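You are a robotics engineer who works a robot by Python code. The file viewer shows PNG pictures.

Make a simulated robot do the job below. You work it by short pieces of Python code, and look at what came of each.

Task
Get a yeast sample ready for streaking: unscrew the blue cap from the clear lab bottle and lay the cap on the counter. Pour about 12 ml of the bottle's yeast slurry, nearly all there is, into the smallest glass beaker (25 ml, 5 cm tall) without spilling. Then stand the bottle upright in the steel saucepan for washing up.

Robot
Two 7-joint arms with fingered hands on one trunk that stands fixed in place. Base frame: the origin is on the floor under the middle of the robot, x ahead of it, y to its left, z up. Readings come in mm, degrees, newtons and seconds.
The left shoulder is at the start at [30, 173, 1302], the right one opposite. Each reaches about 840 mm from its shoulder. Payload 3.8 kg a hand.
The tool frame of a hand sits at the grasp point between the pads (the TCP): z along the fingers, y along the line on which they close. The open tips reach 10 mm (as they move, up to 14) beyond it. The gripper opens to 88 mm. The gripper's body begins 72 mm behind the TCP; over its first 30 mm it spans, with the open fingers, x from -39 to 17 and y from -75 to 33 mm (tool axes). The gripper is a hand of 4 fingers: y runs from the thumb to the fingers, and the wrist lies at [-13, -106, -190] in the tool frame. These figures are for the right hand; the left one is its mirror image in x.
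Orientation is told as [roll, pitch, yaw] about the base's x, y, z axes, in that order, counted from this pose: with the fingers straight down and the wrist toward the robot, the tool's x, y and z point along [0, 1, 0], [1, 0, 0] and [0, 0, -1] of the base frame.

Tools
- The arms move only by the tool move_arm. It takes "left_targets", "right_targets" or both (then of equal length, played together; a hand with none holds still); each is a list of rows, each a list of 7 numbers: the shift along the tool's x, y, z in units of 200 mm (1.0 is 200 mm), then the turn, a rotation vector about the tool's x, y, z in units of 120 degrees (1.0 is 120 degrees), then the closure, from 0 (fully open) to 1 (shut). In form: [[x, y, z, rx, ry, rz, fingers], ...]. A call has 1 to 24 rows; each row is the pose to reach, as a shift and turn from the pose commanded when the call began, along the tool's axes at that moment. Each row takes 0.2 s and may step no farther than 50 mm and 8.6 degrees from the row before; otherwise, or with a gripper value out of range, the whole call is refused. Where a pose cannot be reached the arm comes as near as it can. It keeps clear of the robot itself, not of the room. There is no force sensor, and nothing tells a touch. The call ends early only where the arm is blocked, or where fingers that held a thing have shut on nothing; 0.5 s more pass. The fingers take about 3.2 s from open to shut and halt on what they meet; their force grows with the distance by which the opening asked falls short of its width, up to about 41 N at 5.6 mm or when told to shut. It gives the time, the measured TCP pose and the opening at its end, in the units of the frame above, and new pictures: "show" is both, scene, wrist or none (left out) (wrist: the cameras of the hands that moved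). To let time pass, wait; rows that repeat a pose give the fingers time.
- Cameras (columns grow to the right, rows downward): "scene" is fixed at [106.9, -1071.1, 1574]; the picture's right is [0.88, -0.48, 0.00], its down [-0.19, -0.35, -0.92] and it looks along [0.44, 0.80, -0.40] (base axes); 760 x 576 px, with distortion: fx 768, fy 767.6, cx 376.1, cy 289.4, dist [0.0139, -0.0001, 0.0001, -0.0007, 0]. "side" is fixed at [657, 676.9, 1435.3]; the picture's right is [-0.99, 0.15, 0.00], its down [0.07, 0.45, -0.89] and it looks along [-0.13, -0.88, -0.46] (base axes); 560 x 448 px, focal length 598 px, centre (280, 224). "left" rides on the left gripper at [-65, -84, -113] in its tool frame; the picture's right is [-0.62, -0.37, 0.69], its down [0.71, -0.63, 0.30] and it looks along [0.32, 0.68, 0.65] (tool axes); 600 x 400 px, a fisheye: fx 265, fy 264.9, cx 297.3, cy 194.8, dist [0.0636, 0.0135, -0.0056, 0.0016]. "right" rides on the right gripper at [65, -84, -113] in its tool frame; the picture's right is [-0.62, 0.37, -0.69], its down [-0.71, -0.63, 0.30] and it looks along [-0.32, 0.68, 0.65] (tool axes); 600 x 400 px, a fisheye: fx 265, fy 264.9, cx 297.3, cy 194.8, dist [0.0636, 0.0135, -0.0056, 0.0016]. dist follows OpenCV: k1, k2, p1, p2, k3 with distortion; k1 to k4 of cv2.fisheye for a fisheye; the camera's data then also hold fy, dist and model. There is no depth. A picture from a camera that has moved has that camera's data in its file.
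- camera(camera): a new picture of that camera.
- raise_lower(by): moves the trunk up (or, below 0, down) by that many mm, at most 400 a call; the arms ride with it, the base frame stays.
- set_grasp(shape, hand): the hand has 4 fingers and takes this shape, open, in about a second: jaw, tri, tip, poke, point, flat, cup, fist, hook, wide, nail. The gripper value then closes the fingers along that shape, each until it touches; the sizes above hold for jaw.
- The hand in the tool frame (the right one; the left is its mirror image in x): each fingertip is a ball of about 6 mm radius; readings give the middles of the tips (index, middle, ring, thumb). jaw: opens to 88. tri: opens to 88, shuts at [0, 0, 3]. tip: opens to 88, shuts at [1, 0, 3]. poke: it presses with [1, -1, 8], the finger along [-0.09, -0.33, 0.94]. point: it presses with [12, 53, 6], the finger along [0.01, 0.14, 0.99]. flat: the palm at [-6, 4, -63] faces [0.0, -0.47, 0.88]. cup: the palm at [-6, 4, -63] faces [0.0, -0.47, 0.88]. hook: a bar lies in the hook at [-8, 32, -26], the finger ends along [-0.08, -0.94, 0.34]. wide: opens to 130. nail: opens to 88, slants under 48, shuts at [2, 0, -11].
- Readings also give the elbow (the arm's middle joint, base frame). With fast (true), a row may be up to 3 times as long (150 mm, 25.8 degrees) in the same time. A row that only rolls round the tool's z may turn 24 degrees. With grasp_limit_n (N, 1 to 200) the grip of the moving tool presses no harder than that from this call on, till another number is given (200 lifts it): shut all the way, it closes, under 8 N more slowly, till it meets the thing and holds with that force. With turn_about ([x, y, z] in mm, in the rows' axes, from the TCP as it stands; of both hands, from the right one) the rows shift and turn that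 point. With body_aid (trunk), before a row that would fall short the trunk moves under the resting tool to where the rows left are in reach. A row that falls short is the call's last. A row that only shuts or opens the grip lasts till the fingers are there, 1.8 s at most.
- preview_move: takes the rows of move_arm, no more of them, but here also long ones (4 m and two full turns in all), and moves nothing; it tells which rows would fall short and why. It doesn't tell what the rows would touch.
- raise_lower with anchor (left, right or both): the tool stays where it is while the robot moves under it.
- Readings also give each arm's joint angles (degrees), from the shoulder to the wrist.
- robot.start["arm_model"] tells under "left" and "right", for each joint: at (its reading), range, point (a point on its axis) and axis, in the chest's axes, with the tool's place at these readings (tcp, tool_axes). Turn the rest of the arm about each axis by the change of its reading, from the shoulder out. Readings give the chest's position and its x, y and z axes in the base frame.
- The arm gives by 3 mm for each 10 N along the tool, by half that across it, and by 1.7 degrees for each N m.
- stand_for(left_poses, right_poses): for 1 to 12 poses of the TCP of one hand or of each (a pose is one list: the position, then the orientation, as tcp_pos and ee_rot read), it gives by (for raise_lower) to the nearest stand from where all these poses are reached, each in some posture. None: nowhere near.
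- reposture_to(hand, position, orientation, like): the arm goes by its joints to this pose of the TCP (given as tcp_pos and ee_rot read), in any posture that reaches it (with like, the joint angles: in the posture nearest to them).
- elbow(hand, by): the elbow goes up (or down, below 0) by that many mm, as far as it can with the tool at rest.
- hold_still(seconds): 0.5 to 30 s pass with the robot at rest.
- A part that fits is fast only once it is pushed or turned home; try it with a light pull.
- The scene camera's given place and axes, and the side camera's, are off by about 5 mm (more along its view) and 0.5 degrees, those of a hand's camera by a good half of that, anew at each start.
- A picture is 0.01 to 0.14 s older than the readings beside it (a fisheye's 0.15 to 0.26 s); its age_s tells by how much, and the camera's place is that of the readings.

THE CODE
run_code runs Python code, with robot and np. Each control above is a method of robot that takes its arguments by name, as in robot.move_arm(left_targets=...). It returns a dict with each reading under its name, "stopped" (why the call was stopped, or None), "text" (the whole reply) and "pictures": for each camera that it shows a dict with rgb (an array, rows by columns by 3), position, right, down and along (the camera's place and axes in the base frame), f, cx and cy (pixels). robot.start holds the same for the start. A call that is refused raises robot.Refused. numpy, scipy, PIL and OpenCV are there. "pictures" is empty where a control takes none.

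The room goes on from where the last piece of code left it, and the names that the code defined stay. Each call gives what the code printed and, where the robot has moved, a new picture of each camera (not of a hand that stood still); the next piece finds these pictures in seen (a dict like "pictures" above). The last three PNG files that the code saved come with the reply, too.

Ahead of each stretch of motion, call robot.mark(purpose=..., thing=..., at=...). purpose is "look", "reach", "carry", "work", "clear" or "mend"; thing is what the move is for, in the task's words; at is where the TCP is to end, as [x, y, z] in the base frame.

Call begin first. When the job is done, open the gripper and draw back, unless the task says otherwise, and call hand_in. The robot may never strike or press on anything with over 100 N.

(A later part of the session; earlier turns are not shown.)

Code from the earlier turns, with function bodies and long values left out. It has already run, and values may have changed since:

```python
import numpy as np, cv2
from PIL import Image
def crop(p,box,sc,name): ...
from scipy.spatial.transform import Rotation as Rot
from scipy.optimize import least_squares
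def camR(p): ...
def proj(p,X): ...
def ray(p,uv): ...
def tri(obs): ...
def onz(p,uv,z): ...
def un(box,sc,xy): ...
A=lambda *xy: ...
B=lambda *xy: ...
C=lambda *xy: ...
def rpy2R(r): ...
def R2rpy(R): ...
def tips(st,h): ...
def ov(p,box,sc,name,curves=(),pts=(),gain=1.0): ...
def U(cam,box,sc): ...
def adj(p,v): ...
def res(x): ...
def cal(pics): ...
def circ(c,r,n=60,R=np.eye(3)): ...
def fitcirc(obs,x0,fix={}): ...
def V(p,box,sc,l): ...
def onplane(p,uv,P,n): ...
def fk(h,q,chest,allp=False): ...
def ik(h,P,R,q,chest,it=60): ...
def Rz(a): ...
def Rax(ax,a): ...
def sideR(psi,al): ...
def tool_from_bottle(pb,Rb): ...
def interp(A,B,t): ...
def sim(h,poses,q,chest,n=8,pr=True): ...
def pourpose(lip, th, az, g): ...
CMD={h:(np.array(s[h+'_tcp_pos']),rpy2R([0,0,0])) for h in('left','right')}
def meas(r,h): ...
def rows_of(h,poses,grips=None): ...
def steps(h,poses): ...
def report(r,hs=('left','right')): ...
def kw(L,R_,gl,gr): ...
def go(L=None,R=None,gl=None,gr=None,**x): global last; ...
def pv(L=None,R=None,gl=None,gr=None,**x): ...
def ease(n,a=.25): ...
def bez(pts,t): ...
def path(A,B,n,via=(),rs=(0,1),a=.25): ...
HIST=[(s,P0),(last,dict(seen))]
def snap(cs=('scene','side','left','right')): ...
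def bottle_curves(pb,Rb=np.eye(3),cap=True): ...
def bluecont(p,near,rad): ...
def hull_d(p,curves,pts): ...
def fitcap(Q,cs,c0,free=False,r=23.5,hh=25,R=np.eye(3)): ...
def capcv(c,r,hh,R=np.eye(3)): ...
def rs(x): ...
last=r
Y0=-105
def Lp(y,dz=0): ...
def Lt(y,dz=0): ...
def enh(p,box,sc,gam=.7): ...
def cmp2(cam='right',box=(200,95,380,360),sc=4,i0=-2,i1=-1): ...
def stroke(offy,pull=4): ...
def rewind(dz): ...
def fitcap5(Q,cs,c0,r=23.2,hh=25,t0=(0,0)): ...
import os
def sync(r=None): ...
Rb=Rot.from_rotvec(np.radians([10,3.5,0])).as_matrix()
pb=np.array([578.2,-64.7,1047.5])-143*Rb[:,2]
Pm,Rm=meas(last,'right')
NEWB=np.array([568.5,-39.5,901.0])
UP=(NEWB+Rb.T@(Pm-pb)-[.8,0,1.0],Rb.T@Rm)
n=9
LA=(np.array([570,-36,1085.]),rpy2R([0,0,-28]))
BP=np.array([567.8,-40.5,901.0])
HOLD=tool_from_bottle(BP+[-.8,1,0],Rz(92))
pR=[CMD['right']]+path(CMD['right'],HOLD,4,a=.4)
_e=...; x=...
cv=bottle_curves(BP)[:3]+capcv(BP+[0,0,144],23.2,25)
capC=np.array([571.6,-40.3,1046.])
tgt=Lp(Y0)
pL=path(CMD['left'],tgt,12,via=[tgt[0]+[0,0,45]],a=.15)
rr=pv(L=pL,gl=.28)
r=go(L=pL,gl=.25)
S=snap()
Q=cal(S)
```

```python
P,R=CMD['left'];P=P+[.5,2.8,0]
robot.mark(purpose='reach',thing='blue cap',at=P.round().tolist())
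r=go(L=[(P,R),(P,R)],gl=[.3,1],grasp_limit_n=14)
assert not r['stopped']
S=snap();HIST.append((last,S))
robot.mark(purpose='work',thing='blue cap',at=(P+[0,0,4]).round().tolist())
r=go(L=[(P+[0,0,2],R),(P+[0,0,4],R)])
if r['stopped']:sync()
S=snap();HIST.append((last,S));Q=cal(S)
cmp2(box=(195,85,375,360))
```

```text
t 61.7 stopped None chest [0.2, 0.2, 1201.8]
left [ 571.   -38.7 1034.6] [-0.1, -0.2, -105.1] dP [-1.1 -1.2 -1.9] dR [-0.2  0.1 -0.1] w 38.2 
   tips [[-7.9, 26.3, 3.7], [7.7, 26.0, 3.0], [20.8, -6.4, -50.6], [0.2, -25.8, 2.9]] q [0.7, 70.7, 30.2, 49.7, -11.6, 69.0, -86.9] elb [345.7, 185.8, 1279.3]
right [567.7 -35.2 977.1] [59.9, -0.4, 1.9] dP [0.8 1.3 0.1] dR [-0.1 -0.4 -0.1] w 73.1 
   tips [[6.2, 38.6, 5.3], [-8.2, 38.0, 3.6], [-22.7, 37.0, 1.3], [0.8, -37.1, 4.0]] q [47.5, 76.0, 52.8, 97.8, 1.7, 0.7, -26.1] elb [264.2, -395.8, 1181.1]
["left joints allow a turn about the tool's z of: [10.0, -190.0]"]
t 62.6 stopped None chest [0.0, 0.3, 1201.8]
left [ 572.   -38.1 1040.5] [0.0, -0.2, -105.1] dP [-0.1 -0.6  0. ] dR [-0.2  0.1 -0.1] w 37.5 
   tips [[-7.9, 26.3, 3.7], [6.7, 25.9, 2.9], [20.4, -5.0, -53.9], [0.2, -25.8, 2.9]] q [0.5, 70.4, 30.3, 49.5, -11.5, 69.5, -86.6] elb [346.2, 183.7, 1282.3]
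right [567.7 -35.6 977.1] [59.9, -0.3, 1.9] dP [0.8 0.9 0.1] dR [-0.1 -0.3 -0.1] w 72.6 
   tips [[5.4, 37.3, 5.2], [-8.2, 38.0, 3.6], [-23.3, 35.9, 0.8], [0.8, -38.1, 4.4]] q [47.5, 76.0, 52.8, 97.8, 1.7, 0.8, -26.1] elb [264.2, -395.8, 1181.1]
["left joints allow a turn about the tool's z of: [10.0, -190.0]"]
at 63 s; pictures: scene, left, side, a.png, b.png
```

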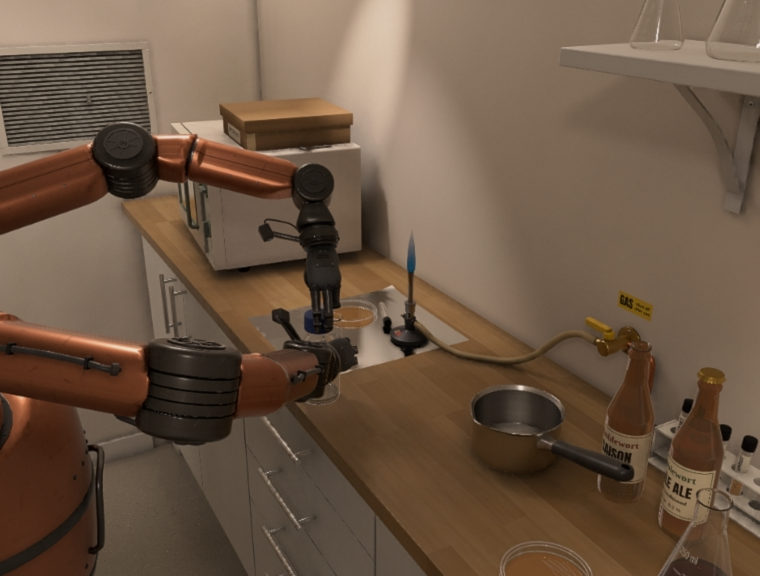

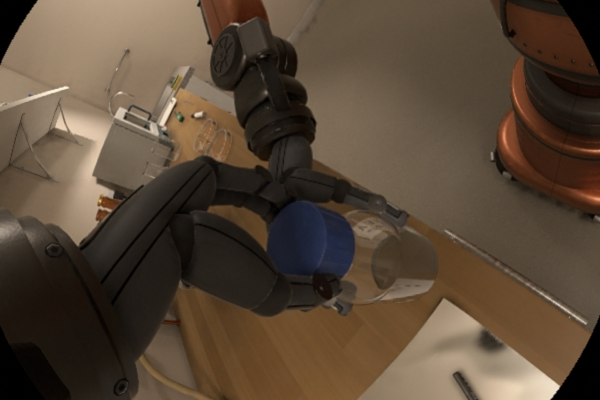

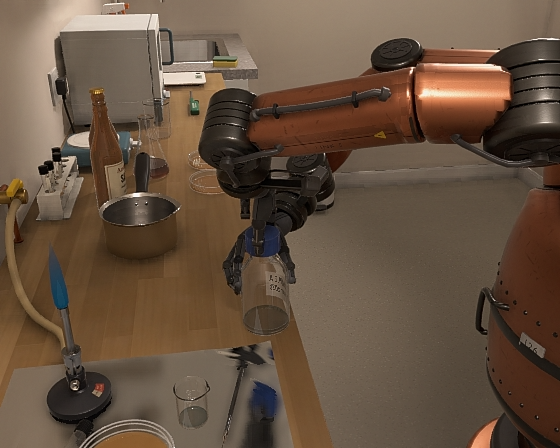

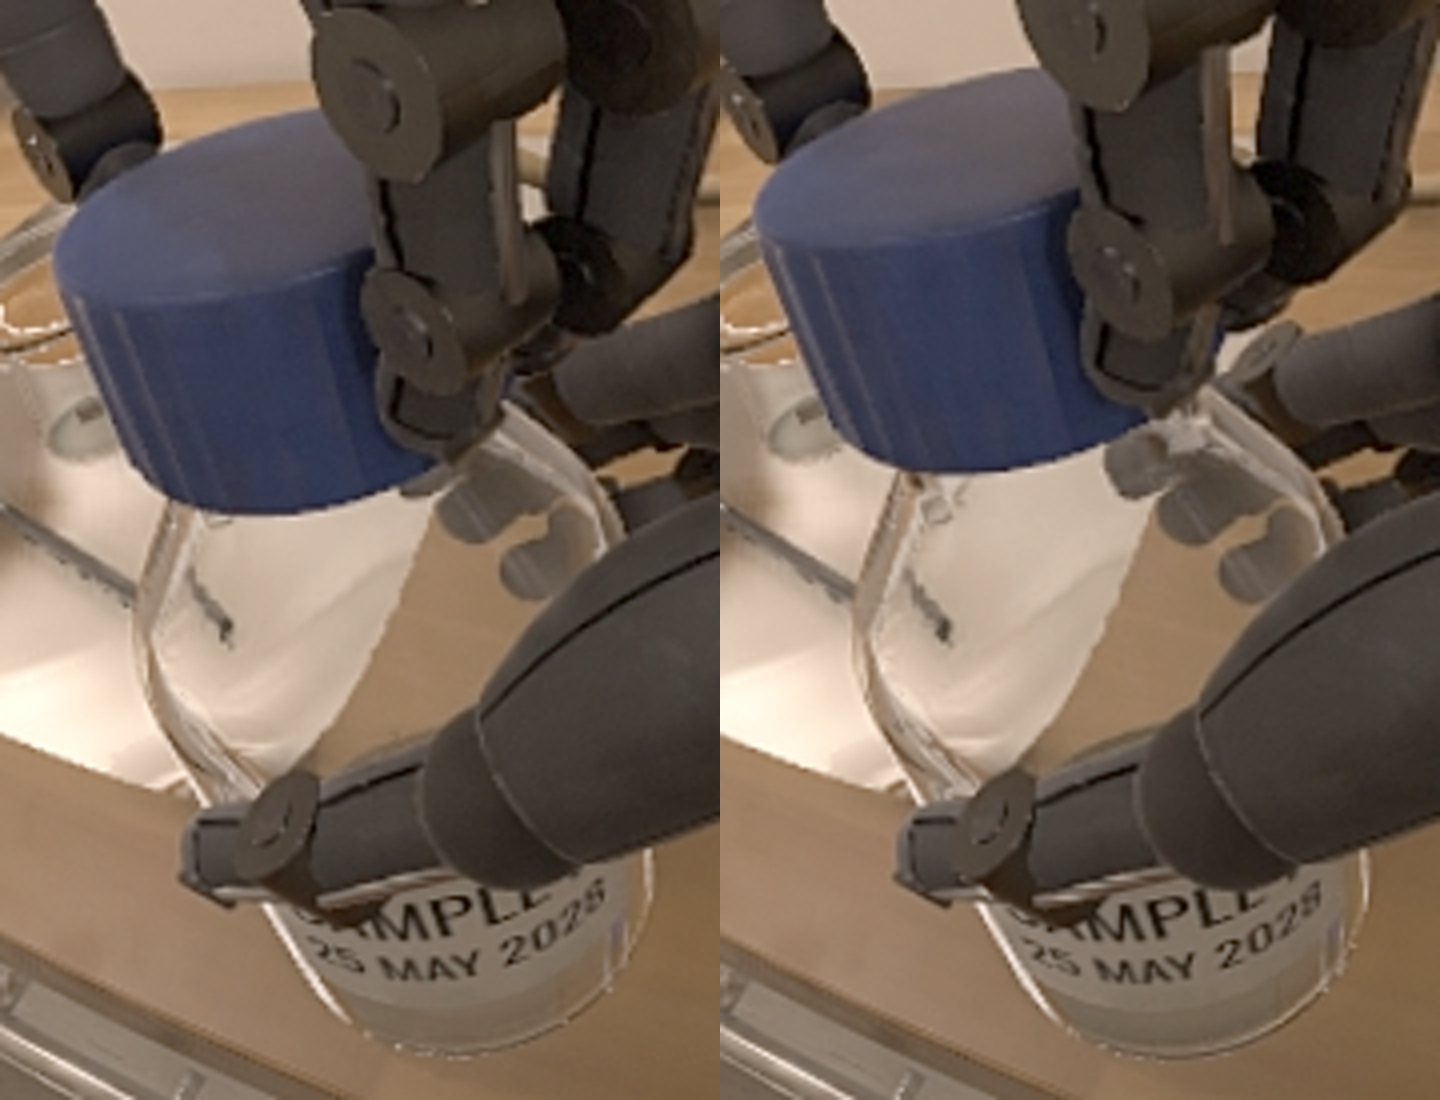

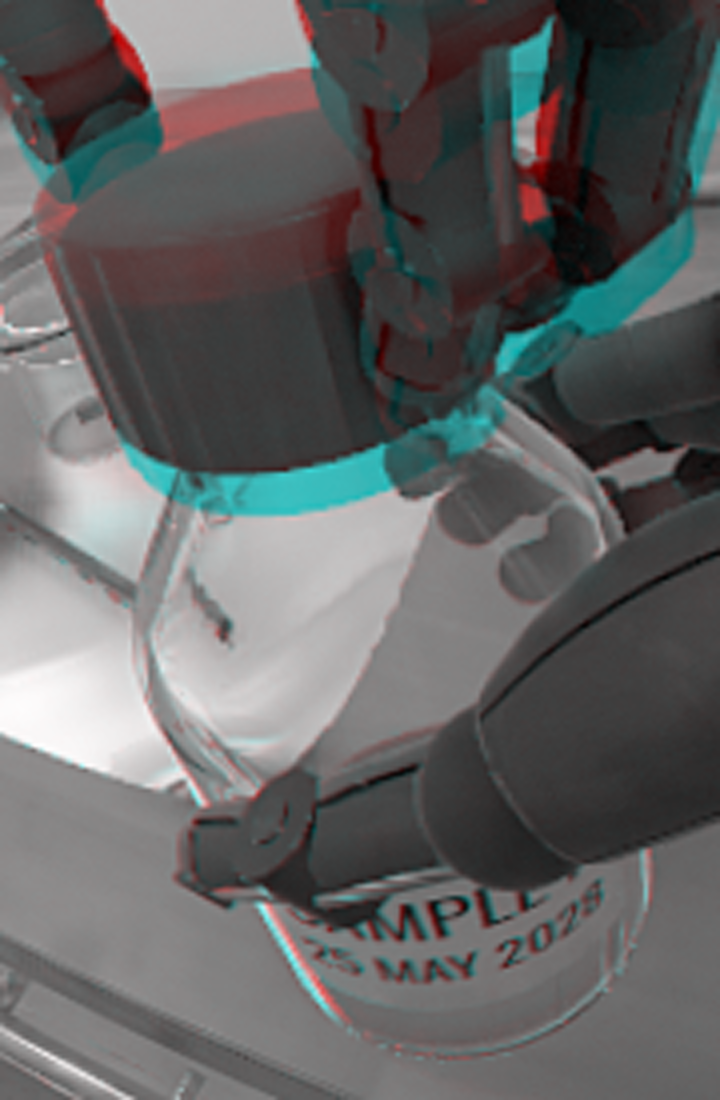

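```python
P,R=CMD['left']
CAPDROP=(np.array([600,385,916.]),rpy2R([0,0,-20]))
up=[(P+[0,0,z],R) for z in(7,18,32)]
A_=up[-1]
pts=[A_[0],A_[0]+[0,0,55],np.array([585,200,1110.]),CAPDROP[0]+[0,0,160],CAPDROP[0]+[0,0,80],CAPDROP[0]]
pL=up+path(A_,CAPDROP,20,via=pts[1:-1],rs=(.03,.93),a=.3);print(steps('left',pL));print(np.array([p[0] for p in pL]).round())
rr=pv(L=pL);assert 'every row is in reach' in rr['text']
robot.mark(purpose='carry',thing='blue cap',at=CAPDROP[0].tolist())
r=go(L=pL)
if r['stopped']:sync()
S=snap();HIST.append((last,S));Q=cal(S)
print(fitcap(Q,['left'],[600,385,926],r=23.2))
ov(Q['scene'],(200,220,300,330),8,'a.png',capcv(np.array([600,385,926.]),23.4,25),gain=1.6)
Image.fromarray(enh(Q['right'],(170,90,400,360),4)).save('b.png')
Image.fromarray(enh(Q['left'],(200,130,440,340),4)).save('c.png')
```

```text
[34.9  6.2]
[[ 572.  -38. 1048.]
 [ 572.  -38. 1058.]
 [ 572.  -38. 1072.]
 [ 572.  -35. 1080.]
 [ 573.  -25. 1089.]
 [ 574.   -7. 1096.]
 [ 575.   19. 1101.]
 [ 577.   50. 1103.]
 [ 579.   85. 1103.]
 [ 582.  119. 1101.]
 [ 584.  154. 1097.]
 [ 586.  188. 1091.]
 [ 588.  222. 1084.]
 [ 591.  256. 1075.]
 [ 593.  289. 1063.]
 [ 595.  320. 1047.]
 [ 597.  348. 1026.]
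 [ 599.  369. 1000.]
 [ 600.  380.  973.]
 [ 600.  384.  950.]
 [ 600.  385.  933.]
 [ 600.  385.  922.]
 [ 600.  385.  916.]]
['every row is in reach', 'left fingertips at the last pose, as now bent (base frame): [[622.0, 367.0, 912.0], [626.0, 381.0, 911.0], [604.0, 404.0, 970.0], [576.0, 392.0, 912.0]]']
t 67.8 stopped None chest [-0.1, 0.4, 1201.8]
left [601.2 383.3 914.8] [0.0, 0.1, -20.2] dP [ 1.2 -1.7 -1.2] dR [ 0.   0.1 -0.2] w 37.5 
   tips [[-7.9, 26.3, 3.7], [6.7, 25.9, 2.9], [21.4, -3.2, -54.4], [0.2, -25.8, 2.9]] q [38.7, 58.0, 15.9, 69.5, 2.4, 21.7, -62.4] elb [266.0, 383.7, 1275.7]
right [567.5 -35.5 977.5] [59.9, -0.3, 1.9] dP [0.6 1.  0.5] dR [-0.1 -0.3 -0.1] w 72.6 
   tips [[4.7, 39.2, 4.1], [-8.2, 38.0, 3.6], [-23.3, 35.9, 0.8], [0.1, -37.3, 4.6]] q [47.4, 75.9, 52.7, 97.8, 1.8, 0.8, -26.0] elb [267.1, -394.0, 1185.0]
["left joints allow a turn about the tool's z of: [40.0, -130.0]"]
(array([602.11, 381.67, 924.6 ]), np.float64(0.95))
at 68 s; pictures: scene, left, side, a.png, b.png, c.png
```

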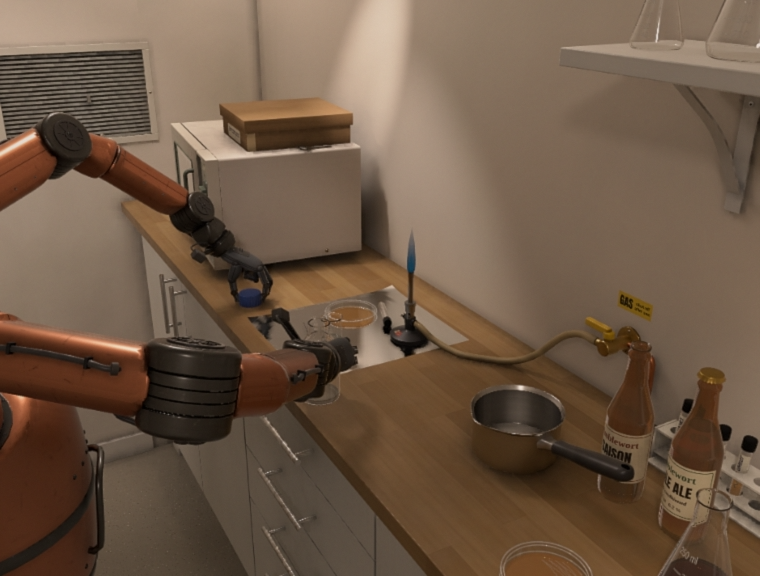

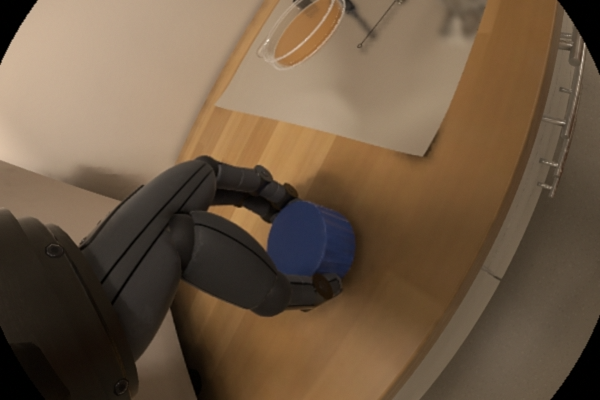

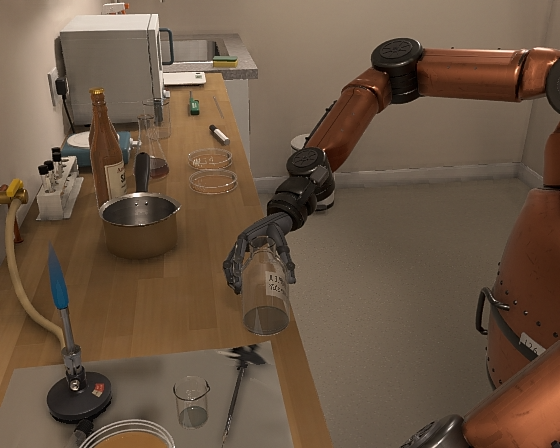

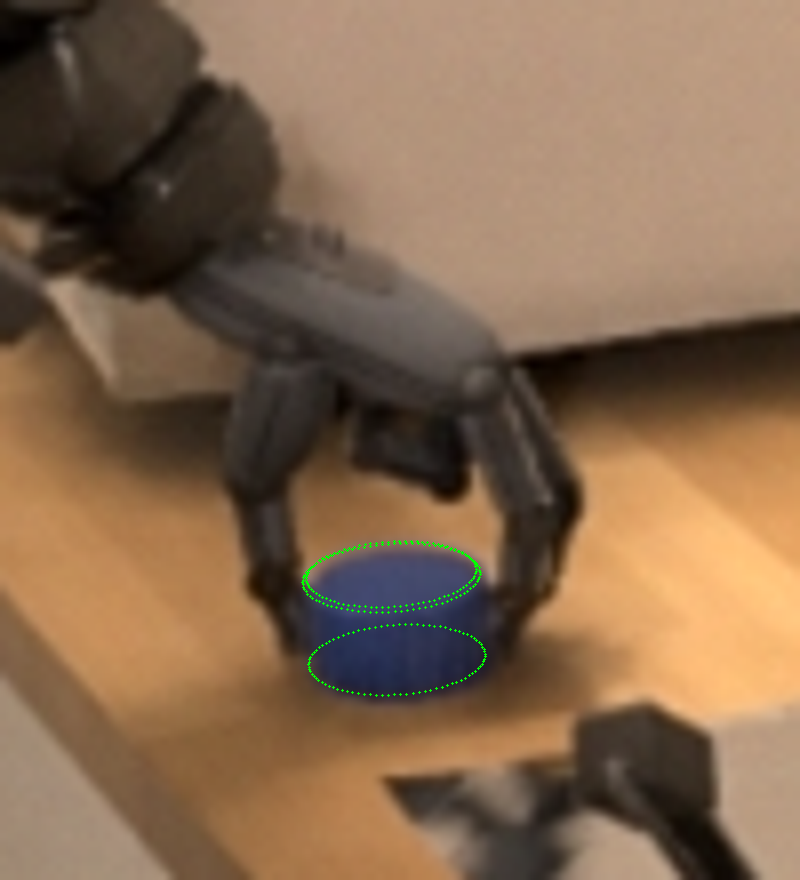

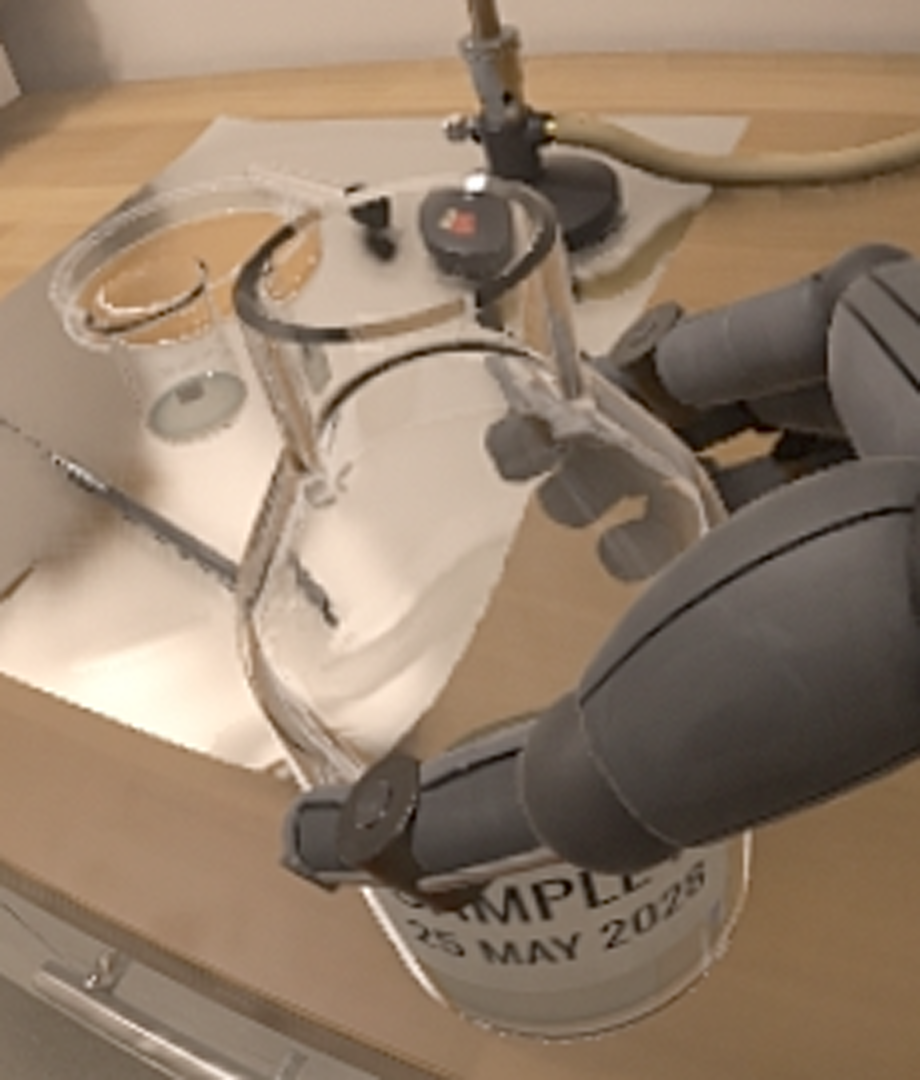

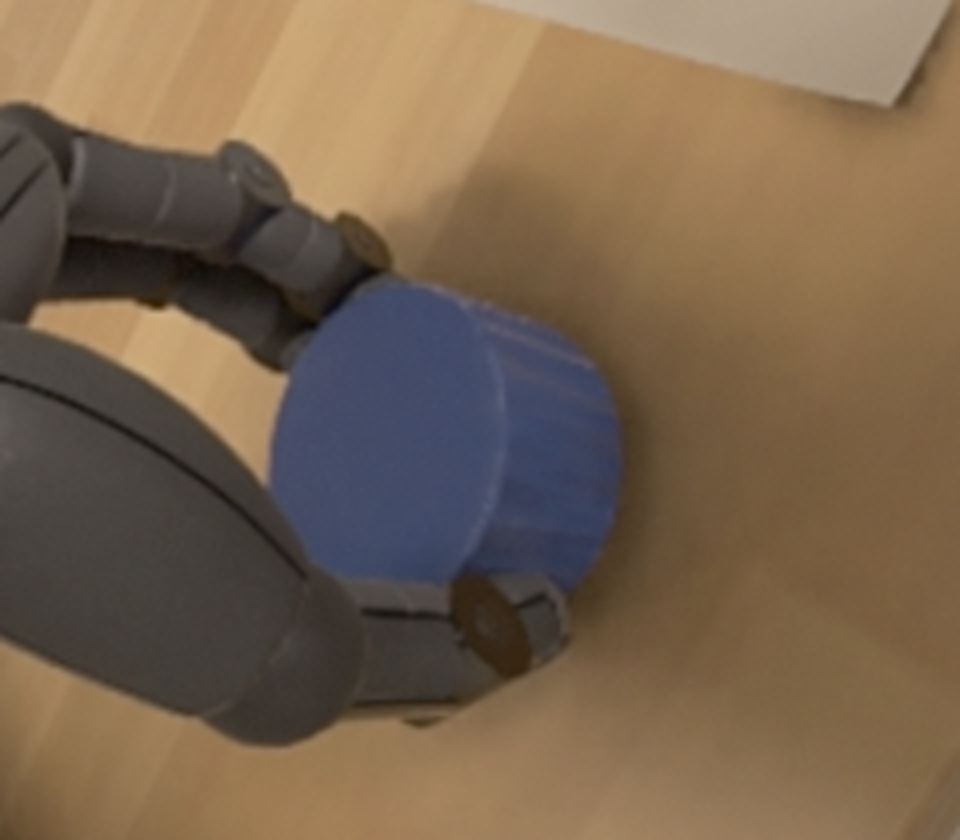

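```python
P,R=CMD['left']
PARK=(np.array([520,400,1040.]),rpy2R([0,0,-40]))
pL=[(P,R)]+path((P,R),PARK,8,via=[P+[0,0,100]],rs=(.25,1),a=.3);print(steps('left',pL))
robot.mark(purpose='clear',thing='blue cap',at=PARK[0].tolist())
r=go(L=pL,gl=[.22,.18,.12,.06,0,0,0,0,0])
if r['stopped']:sync()
S=snap();HIST.append((last,S));Q=cal(S)
def avgpic(c,n=6):
    ps=[robot.camera(camera=c)['pictures'][c] for i in range(n)];p=dict(ps[0]);p['rgb']=np.mean([q['rgb'] for q in ps],0).astype(np.uint8);return p
Image.fromarray(enh(Q['right'],(215,120,335,220),9)).save('a.png')
Image.fromarray(enh(Q['side'],(230,225,300,340),9)).save('b.png')
Image.fromarray(enh(Q['scene'],(290,300,360,360),14)).save('c.png')
```

```text
[26.3  4.4]
t 70.7 stopped None chest [-0.2, -0.0, 1201.8]
left [ 519.6  398.9 1040.2] [0.0, -0.1, -40.2] dP [-0.4 -1.1  0.2] dR [-0.1 -0.1 -0.2] w 82.5 
   tips [[-7.0, 46.2, 3.1], [6.0, 50.1, 3.1], [20.6, -6.4, -46.3], [-0.3, -50.7, 0.6]] q [50.9, 38.9, 27.4, 81.7, 3.0, 41.7, -79.3] elb [187.2, 408.7, 1363.0]
right [568.9 -35.8 977.1] [59.9, -0.3, 1.9] dP [2.  0.7 0.1] dR [-0.1 -0.3 -0.1] w 73.2 
   tips [[4.7, 39.2, 4.1], [-8.2, 38.0, 3.6], [-24.1, 36.2, 1.0], [0.1, -37.3, 4.6]] q [47.4, 75.9, 52.7, 97.8, 1.8, 0.8, -26.0] elb [267.1, -394.0, 1185.0]
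["left joints allow a turn about the tool's z of: [60.0, -200.0]"]
at 71 s; pictures: scene, left, side, a.png, b.png, c.png
```

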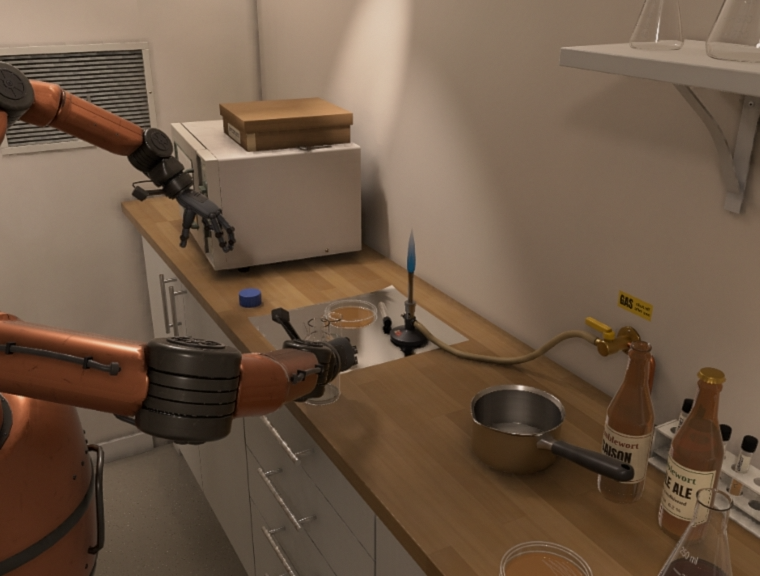

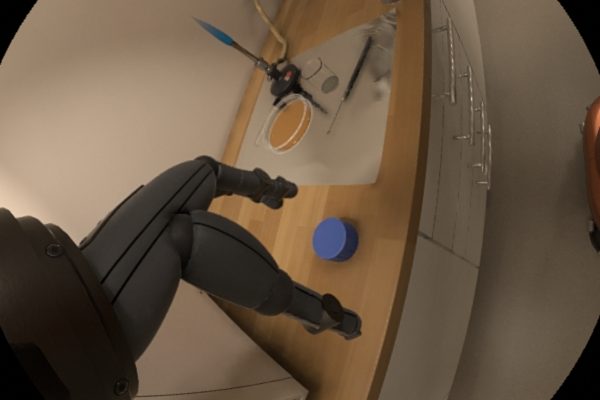

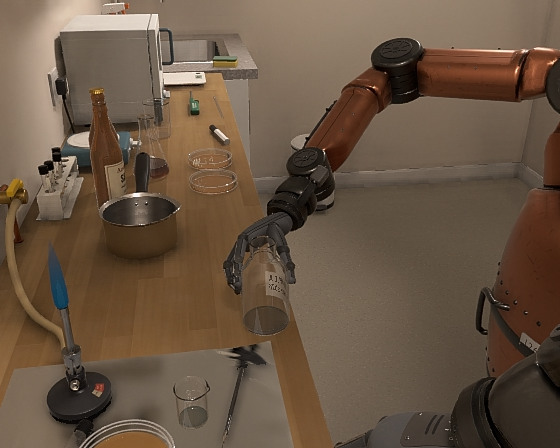

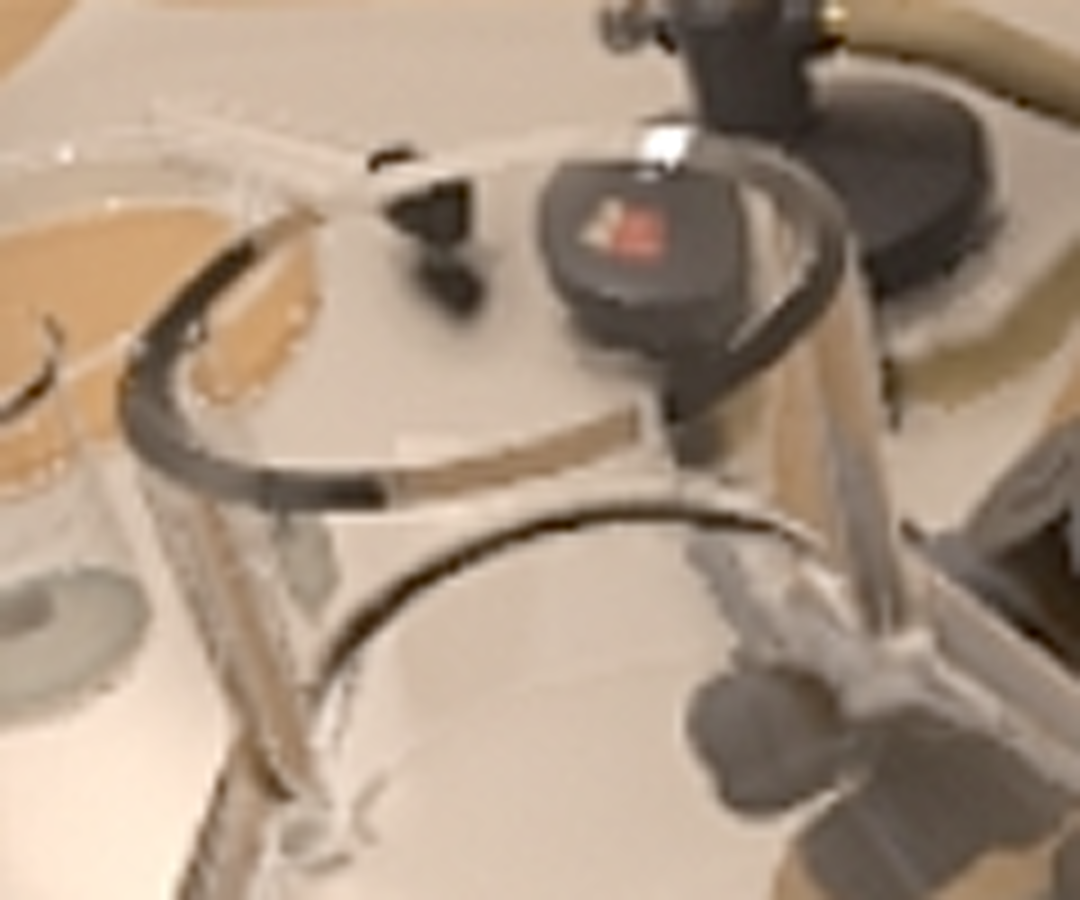

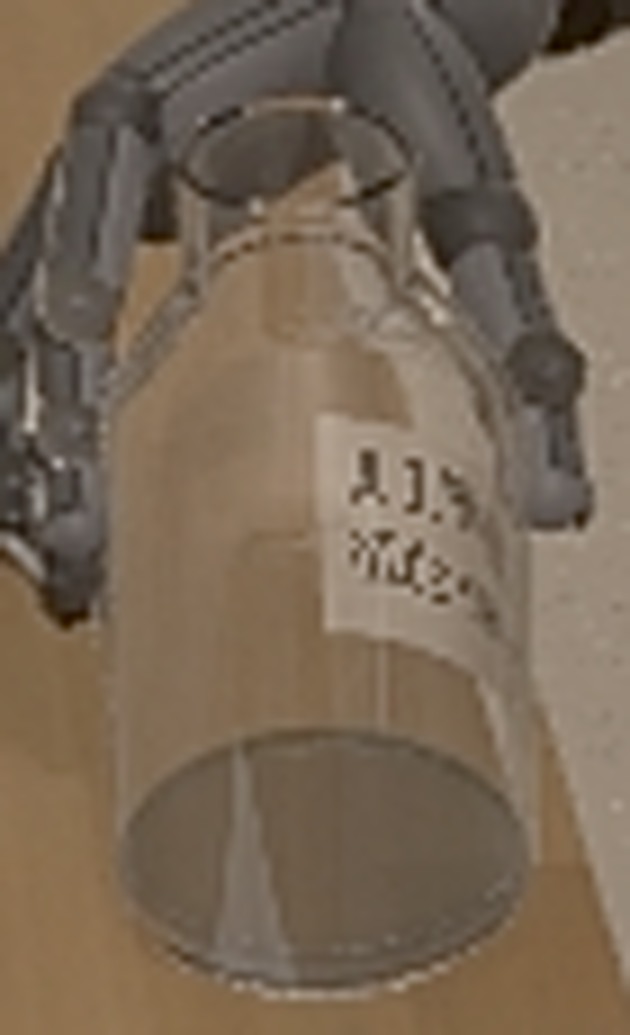

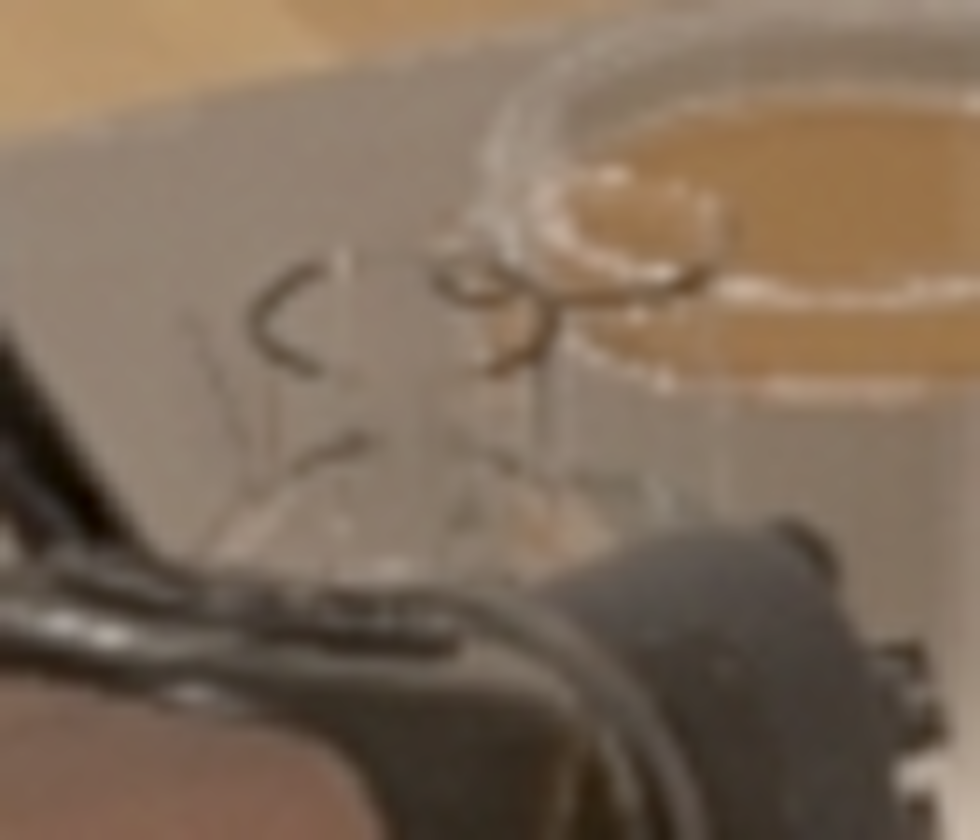

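```python
def fitc(obs,x0,free=(0,1,2,3),R=np.eye(3),w=None):
    x0=np.array(x0,float);free=list(free)
    def r(y):
        x=x0.copy();x[free]=y;out=[]
        for p,uv in obs:
            X=onplane(p,uv,x[:3],R[:,2]);v=X-x[:3];n_=np.linalg.norm(v);v/=n_
            a_,b_=proj(p,[x[:3]+v*x[3],x[:3]+v*x[3]+np.cross(R[:,2],v)*.05]);t_=(b_-a_)/np.linalg.norm(b_-a_);dd=np.array(uv)-a_
            out.append(t_[0]*dd[1]-t_[1]*dd[0])
        return out
    so=least_squares(r,x0[free],loss='soft_l1',f_scale=.5);x=x0.copy();x[free]=so.x;return x.round(2),np.round(so.fun,1)
oR=V(Q['right'],(215,120),9,[(118,405),(145,465),(240,505),(380,510),(520,478),(640,437),(790,352),(845,250),(790,155),(660,122),(400,163),(250,232),(160,315)])
oS=V(Q['side'],(230,225),9,[(177,165),(205,198),(245,209),(365,200),(412,150),(380,110),(300,96),(225,112)])
oC=V(Q['scene'],(290,300),14,[(248,322),(310,379),(320,260),(500,378),(560,318)])
print(fitc(oR+oS+oC,[570,-40,1036,18]));print(fitc(oS+oC,[570,-40,1036,18]))
x,_=fitc(oR+oS+oC,[570,-40,1036,18])
iR=V(Q['right'],(215,120),9,[(170,385),(215,452),(380,471),(630,405),(760,320),(812,245),(740,175),(580,162),(250,265)])
print(fitc(iR,x,free=(3,)))
LIPW=x[:3]
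BK=np.array([678,137.7,950.])
ims=[]
for i,c_ in[(2,'right'),(3,'right'),(14,'right'),(14,'left'),(len(HIST)-1,'left'),(len(HIST)-1,'side')]:
    p=cal(HIST[i][1])[c_];u,v=proj(p,BK-[0,0,22])[0].astype(int)
    ov(p,(u-30,v-30,u+30,v+30),8,'t.png',[circ(BK,19.5,40),circ(BK-[0,0,47],16.5,40)],gain=1.3);ims.append(np.array(Image.open('t.png')))
os.remove('t.png');Image.fromarray(np.vstack([np.hstack(ims[:3]),np.hstack(ims[3:])])).save('a.png')
```

```text
(array([ 568.94,  -42.07, 1035.63,   18.23]), array([-0.1,  0.3,  0.1,  0.2, -0.5, -0.2,  0.8, -0.1, -0.2,  0. , -0.1,
        0. , -0.6,  0.5,  0.4, -0. , -0.5, -0.6,  0.4,  0.5,  0.2,  0.4,
       -1.3,  1.7, -1. ,  0.2]))
(array([ 569.89,  -40.2 , 1037.11,   18.31]), array([-0.1,  0.3,  0. , -0.1, -0.2,  0.4,  0.2, -0.2, -0.1,  0.1,  0.4,
        0.4, -0.3]))
(array([ 568.94,  -42.07, 1035.63,   15.56]), array([-0.1,  0.3, -0.4, -0.2,  0.5,  2.2, -0.6, -1.9, -0.3]))
at 71 s; pictures: a.png
```

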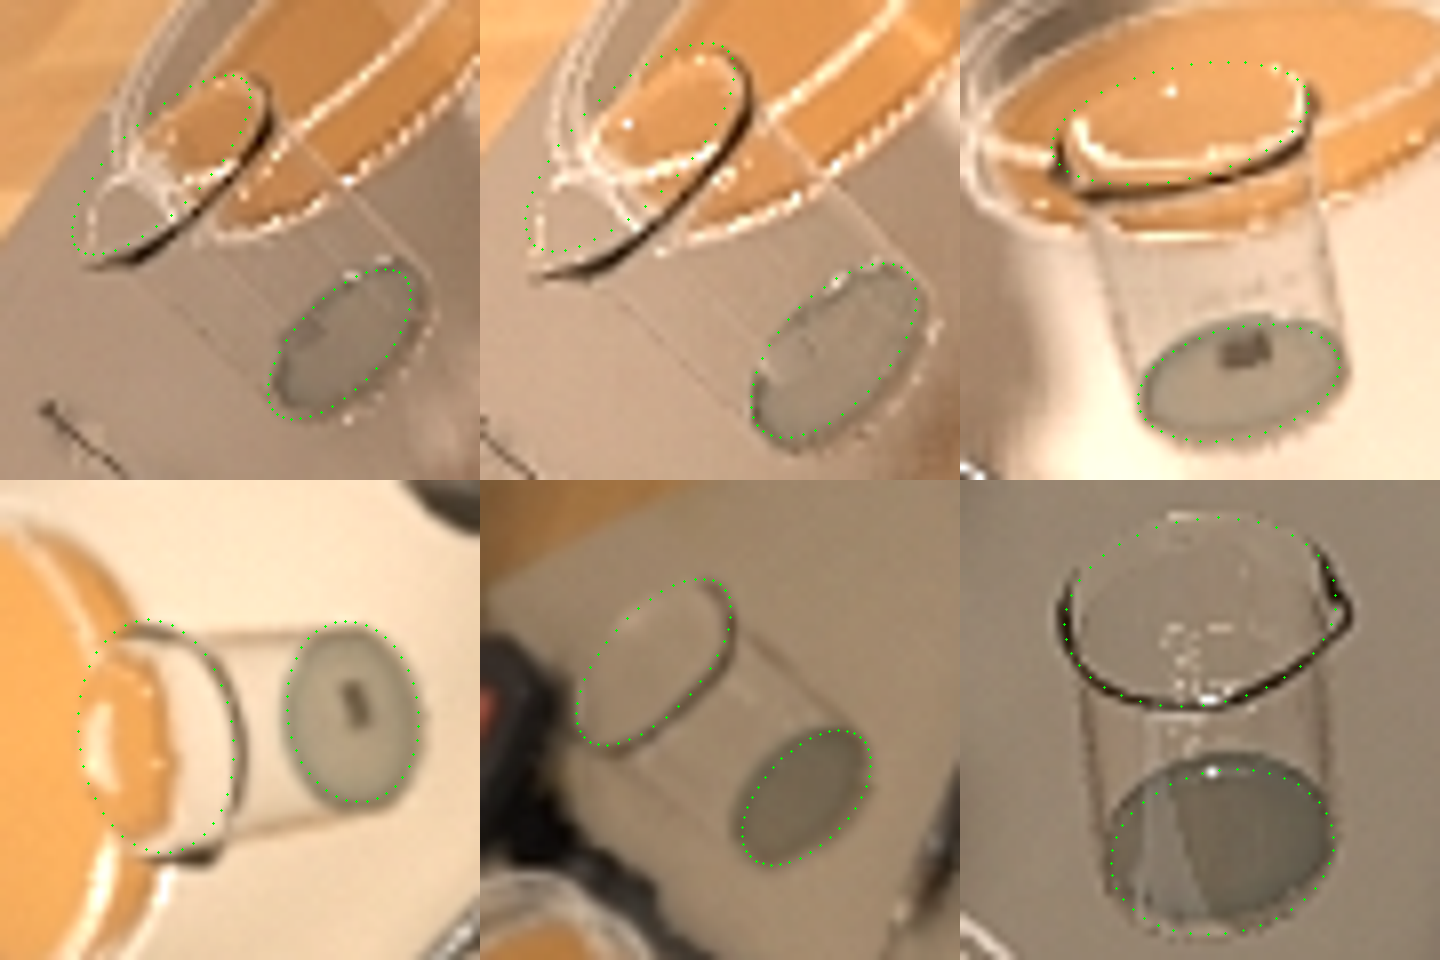

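```python
Qt=cal(HIST[13][1]);print(HIST[13][0]['t'])
Rb=Rot.from_rotvec(np.radians([10,3.5,0])).as_matrix();pb=np.array([569.3,-39.5,907.5])
for hf in(3,4,6):
    pts=[Rb.T@(onplane(Qt['side'],un((215,215),8,xy),pb+hf*Rb[:,2],Rb[:,2])-pb) for xy in[(300,893),(565,803)]]
    up_=Rb.T@[0,0,1];u2=up_[:2]/np.linalg.norm(up_[:2]);d_=np.mean([p[:2]@u2 for p in pts])
    g=np.linspace(-32.3,32.3,400);vol=np.sum(2*np.sqrt(32.3**2-g**2+1e-9)*np.maximum(0,d_-g))*(g[1]-g[0])*np.tan(np.radians(10.6))/1000
    print(hf,np.round(pts,1).tolist(),[round(p[:2]@u2,1) for p in pts],vol)
hs=np.arange(4,135.5,.1);rs_=np.interp(hs,[4,86,114,135.5],[32.3,32.3,15.6,15.6])
def capac(th,head=0):
    t=np.radians(th);zl=hs*np.cos(t)-rs_*np.sin(t);lev=zl[hs>=114].max()+head
    dd=np.clip((lev-zl)/np.sin(t),0,2*rs_);c_=1-dd/rs_
    return np.sum((rs_**2*(np.arccos(c_)-c_*np.sqrt(1-c_**2)))[hs<(136 if th<90 else 114)])*.1/1000
print([(th,round(capac(th),1),round(capac(th,1.5),1)) for th in(80,85,88,90,92,94,96,98,100,103,106,110,114,118,122,126)])
```

```text
48.4
3 [[20.2, 23.5, 3.0], [-31.2, 3.6, 3.0]] [np.float64(15.5), np.float64(13.7)] 9.950123604319812
4 [[20.3, 25.5, 4.0], [-31.0, 5.6, 4.0]] [np.float64(17.3), np.float64(15.5)] 10.83381487376835
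6 [[20.5, 29.4, 6.0], [-30.5, 9.6, 6.0]] [np.float64(21.0), np.float64(19.1)] 12.702735680810404
[(80, np.float64(151.2), np.float64(161.7)), (85, np.float64(104.9), np.float64(114.9)), (88, np.float64(78.6), np.float64(88.0)), (90, np.float64(62.2), np.float64(70.7)), (92, np.float64(50.7), np.float64(58.9)), (94, np.float64(40.0), np.float64(47.7)), (96, np.float64(30.2), np.float64(37.4)), (98, np.float64(21.7), np.float64(28.1)), (100, np.float64(15.3), np.float64(20.5)), (103, np.float64(9.4), np.float64(13.2)), (106, np.float64(5.9), np.float64(8.8)), (110, np.float64(3.0), np.float64(5.1)), (114, np.float64(1.3), np.float64(2.7)), (118, np.float64(0.3), np.float64(1.3)), (122, np.float64(0.0), np.float64(0.4)), (126, np.float64(0.0), np.float64(0.1))]
at 71 s; pictures: none, as the robot has not moved
```

```python
Pm,Rm=meas(last,'right')
pbw=np.array([568.2,-41.3,900.3]);ax=LIPW-pbw;LIPH=np.linalg.norm(ax);ax/=LIPH;LIPR=18.3
xx=Rz(92)[:,0];xx=xx-ax*(xx@ax);xx/=np.linalg.norm(xx);Rbw=np.c_[xx,np.cross(ax,xx),ax]
Rtb=Rm.T@Rbw;ptb=Rm.T@(pbw-Pm);print(ptb,LIPH)
BK=np.array([678.4,137.4,950.]);AZ=110;G=28;dA=Rz(AZ)[:,0]
def PP(th,back,z,d=np.zeros(3)): return pourpose(np.r_[BK[:2],z]-dA*back+d,th,AZ,G)
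SURF=np.vstack([circ([0,0,z],np.interp(z,[0,4,86,114,136],[31,35,35,18.3,18.3]),36) for z in np.linspace(0,135.3,28)])
HAND=np.array([[5,39,4,7],[-9,39,3,7],[-23,37,0,7],[0,-39,4,7],[0,-40,-16,8],[0,-32,-43,10],[0,-26,-66,13],[7,47,-34,8],[-10,48,-35,8],[-26,40,-35,8],[-24,42,-13,7],[-27.5,32,-53,7],[-29,24,-71,8],[9,26,-70,8],[-27,0,-80,12],[-13,-55,-120,38],[69,-93,-122,22],[-13,-106,-190,55]],float)
def bottle_of(T_): return T_[0]+T_[1]@ptb,T_[1]@Rtb
def clear(T_):
    pb,Rb=bottle_of(T_);X=SURF@Rb.T+pb;H=HAND[:,:3]@T_[1].T+T_[0];rim=circ(BK,21,40)
    return dict(th=round(np.degrees(np.arccos(Rb[2,2]))),lowB=round(X[:,2].min()-900.5),lowH=round((H[:,2]-HAND[:,3]).min()-900.5),bk=round(np.linalg.norm(X[:,None]-rim,axis=2).min()),bkH=round((np.linalg.norm(H[:,None]-rim,axis=2).min(1)-HAND[:,3]).min()),flame=round(min(np.linalg.norm(X[:,:2]-[817,78],axis=1).min(),(np.linalg.norm(H[:,:2]-[817,78],axis=1)-HAND[:,3]).min())))
T1=PP(84,8,969)
A_=CMD['right']
pR=path(A_,T1,20,via=[A_[0]+[0,0,50],T1[0]+[-15,-25,45]],rs=(.12,1),a=.3);print(steps('right',pR))
for p in pR[::2]+pR[-1:]:print(clear(p))
rest=[PP(th,6,960) for th in(95,100,105,110,115,120,125,130)]
for p in rest:print(clear(p))
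pv(R=pR[1::2]+rest)
```

```text
[-69.18387628  -1.28407856  33.77754291] 135.33421370813826
[13.3  6.3]
{'th': 1, 'lowB': 2, 'lowH': 53, 'bk': 156, 'bkH': 157, 'flame': 230}
{'th': 1, 'lowB': 14, 'lowH': 64, 'bk': 151, 'bkH': 155, 'flame': 225}
{'th': 6, 'lowB': 24, 'lowH': 79, 'bk': 138, 'bkH': 146, 'flame': 207}
{'th': 18, 'lowB': 29, 'lowH': 92, 'bk': 122, 'bkH': 131, 'flame': 182}
{'th': 31, 'lowB': 33, 'lowH': 93, 'bk': 104, 'bkH': 116, 'flame': 157}
{'th': 43, 'lowB': 37, 'lowH': 88, 'bk': 84, 'bkH': 102, 'flame': 132}
{'th': 56, 'lowB': 40, 'lowH': 80, 'bk': 64, 'bkH': 90, 'flame': 108}
{'th': 68, 'lowB': 42, 'lowH': 69, 'bk': 46, 'bkH': 68, 'flame': 87}
{'th': 78, 'lowB': 41, 'lowH': 57, 'bk': 31, 'bkH': 53, 'flame': 75}
{'th': 83, 'lowB': 39, 'lowH': 49, 'bk': 20, 'bkH': 47, 'flame': 71}
{'th': 84, 'lowB': 38, 'lowH': 47, 'bk': 18, 'bkH': 46, 'flame': 70}
{'th': 95, 'lowB': 47, 'lowH': 50, 'bk': 11, 'bkH': 44, 'flame': 73}
{'th': 100, 'lowB': 52, 'lowH': 55, 'bk': 13, 'bkH': 45, 'flame': 75}
{'th': 105, 'lowB': 56, 'lowH': 51, 'bk': 14, 'bkH': 46, 'flame': 75}
{'th': 110, 'lowB': 60, 'lowH': 45, 'bk': 15, 'bkH': 47, 'flame': 75}
{'th': 115, 'lowB': 60, 'lowH': 39, 'bk': 15, 'bkH': 48, 'flame': 75}
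{'th': 120, 'lowB': 60, 'lowH': 33, 'bk': 16, 'bkH': 49, 'flame': 75}
{'th': 125, 'lowB': 60, 'lowH': 27, 'bk': 16, 'bkH': 50, 'flame': 75}
{'th': 130, 'lowB': 60, 'lowH': 21, 'bk': 16, 'bkH': 51, 'flame': 75}
['every row is in reach', 'right fingertips at the last pose, as now bent (base frame): [[729.0, 121.0, 1017.0], [726.0, 115.0, 1030.0], [721.0, 110.0, 1043.0], [673.0, 75.0, 995.0]]']
at 71 s; pictures: scene, side
```

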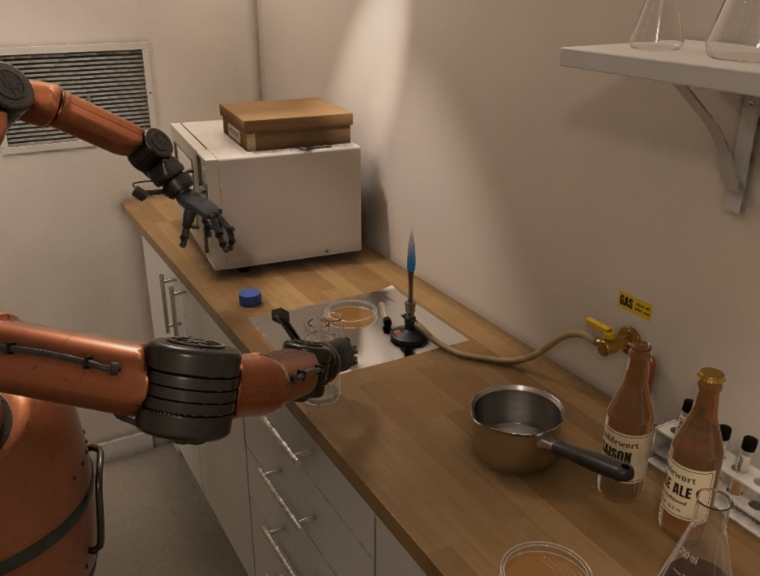

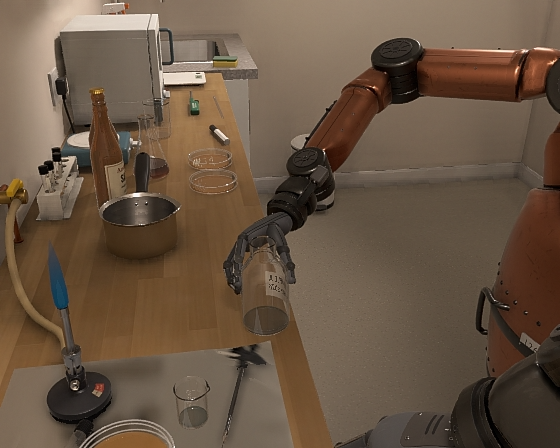

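```python
AZ=107;dA=Rz(AZ)[:,0]
T1=PP(84,8,969)
pR=path(A_,T1,22,via=[A_[0]+[0,0,50],T1[0]+[-15,-25,45]],rs=(.12,1),a=.33)
rest=[PP(th,6,960) for th in(95,100,105,110,115,120,125,130)]
rr=pv(R=pR[1::2]+rest);assert 'every row is in reach' in rr['text']
robot.mark(purpose='carry',thing='clear lab bottle',at=T1[0].round().tolist())
r=go(R=pR)
if r['stopped']:sync()
def lookpour(gain=1.3,curves=True):
    global S,Q
    S=snap();HIST.append((last,S));Q=cal(S)
    pb,Rb=bottle_of(meas(last,'right'));lc=pb+LIPH*Rb[:,2];lip=circ(lc,LIPR,360,Rb);lo=lip[lip[:,2].argmin()]
    print('tilt',np.degrees(np.arccos(Rb[2,2])).round(1),'lip low',lo.round(1),'rel',(Rz(-AZ)@(lo-BK)).round(1))
    cv=[circ(lc,LIPR,40,Rb),circ(pb+4*Rb[:,2],35,50,Rb),circ(BK,19.5,40),circ(BK-[0,0,47],16.5,30),np.array([lo-[0,0,z] for z in range(0,58,3)])] if curves else []
    for c_,nm,hw,sc in(('right','a.png',115,4.5),('side','b.png',60,8),('left','c.png',50,8)):
        u,v=proj(Q[c_],BK+[0,-10,8])[0].astype(int);ov(Q[c_],(u-hw,v-hw,u+hw,v+hw),sc,nm,cv,gain=gain)
lookpour()
```

```text
['every row is in reach', 'right fingertips at the last pose, as now bent (base frame): [[728.0, 119.0, 1017.0], [725.0, 113.0, 1030.0], [720.0, 108.0, 1043.0], [670.0, 75.0, 995.0]]']
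t 76.0 stopped None chest [0.8, -0.3, 1201.5]
left [ 519.3  398.9 1039.8] [-0.1, 0.0, -40.2] dP [-0.7 -1.1 -0.2] dR [-0.1  0.1 -0.2] w 82.5 
   tips [[-7.0, 46.2, 3.1], [6.0, 50.1, 3.1], [20.6, -6.4, -46.3], [-0.3, -50.7, 0.6]] q [50.9, 38.9, 27.4, 81.6, 3.0, 41.9, -79.1] elb [183.8, 409.6, 1359.8]
right [702.3  74.1 976.8] [-24.1, -28.2, 14.5] dP [1.1 0.4 0.7] dR [-0.1 -0.2 -0. ] w 73.4 
   tips [[4.3, 37.7, 5.7], [-8.8, 38.2, 5.0], [-22.7, 35.6, 1.2], [-0.7, -38.2, 4.2]] q [-29.8, 81.0, -11.5, 63.6, 58.4, -40.4, -67.3] elb [315.2, -35.2, 1273.5]
["right joints allow a turn about the tool's z of: [40.0, -90.0]"]
tilt 84.1 lip low [681.9 130.2 969.5] rel [-7.9 -1.2 19.5]
at 76 s; pictures: scene, right, side, a.png, b.png, c.png
```

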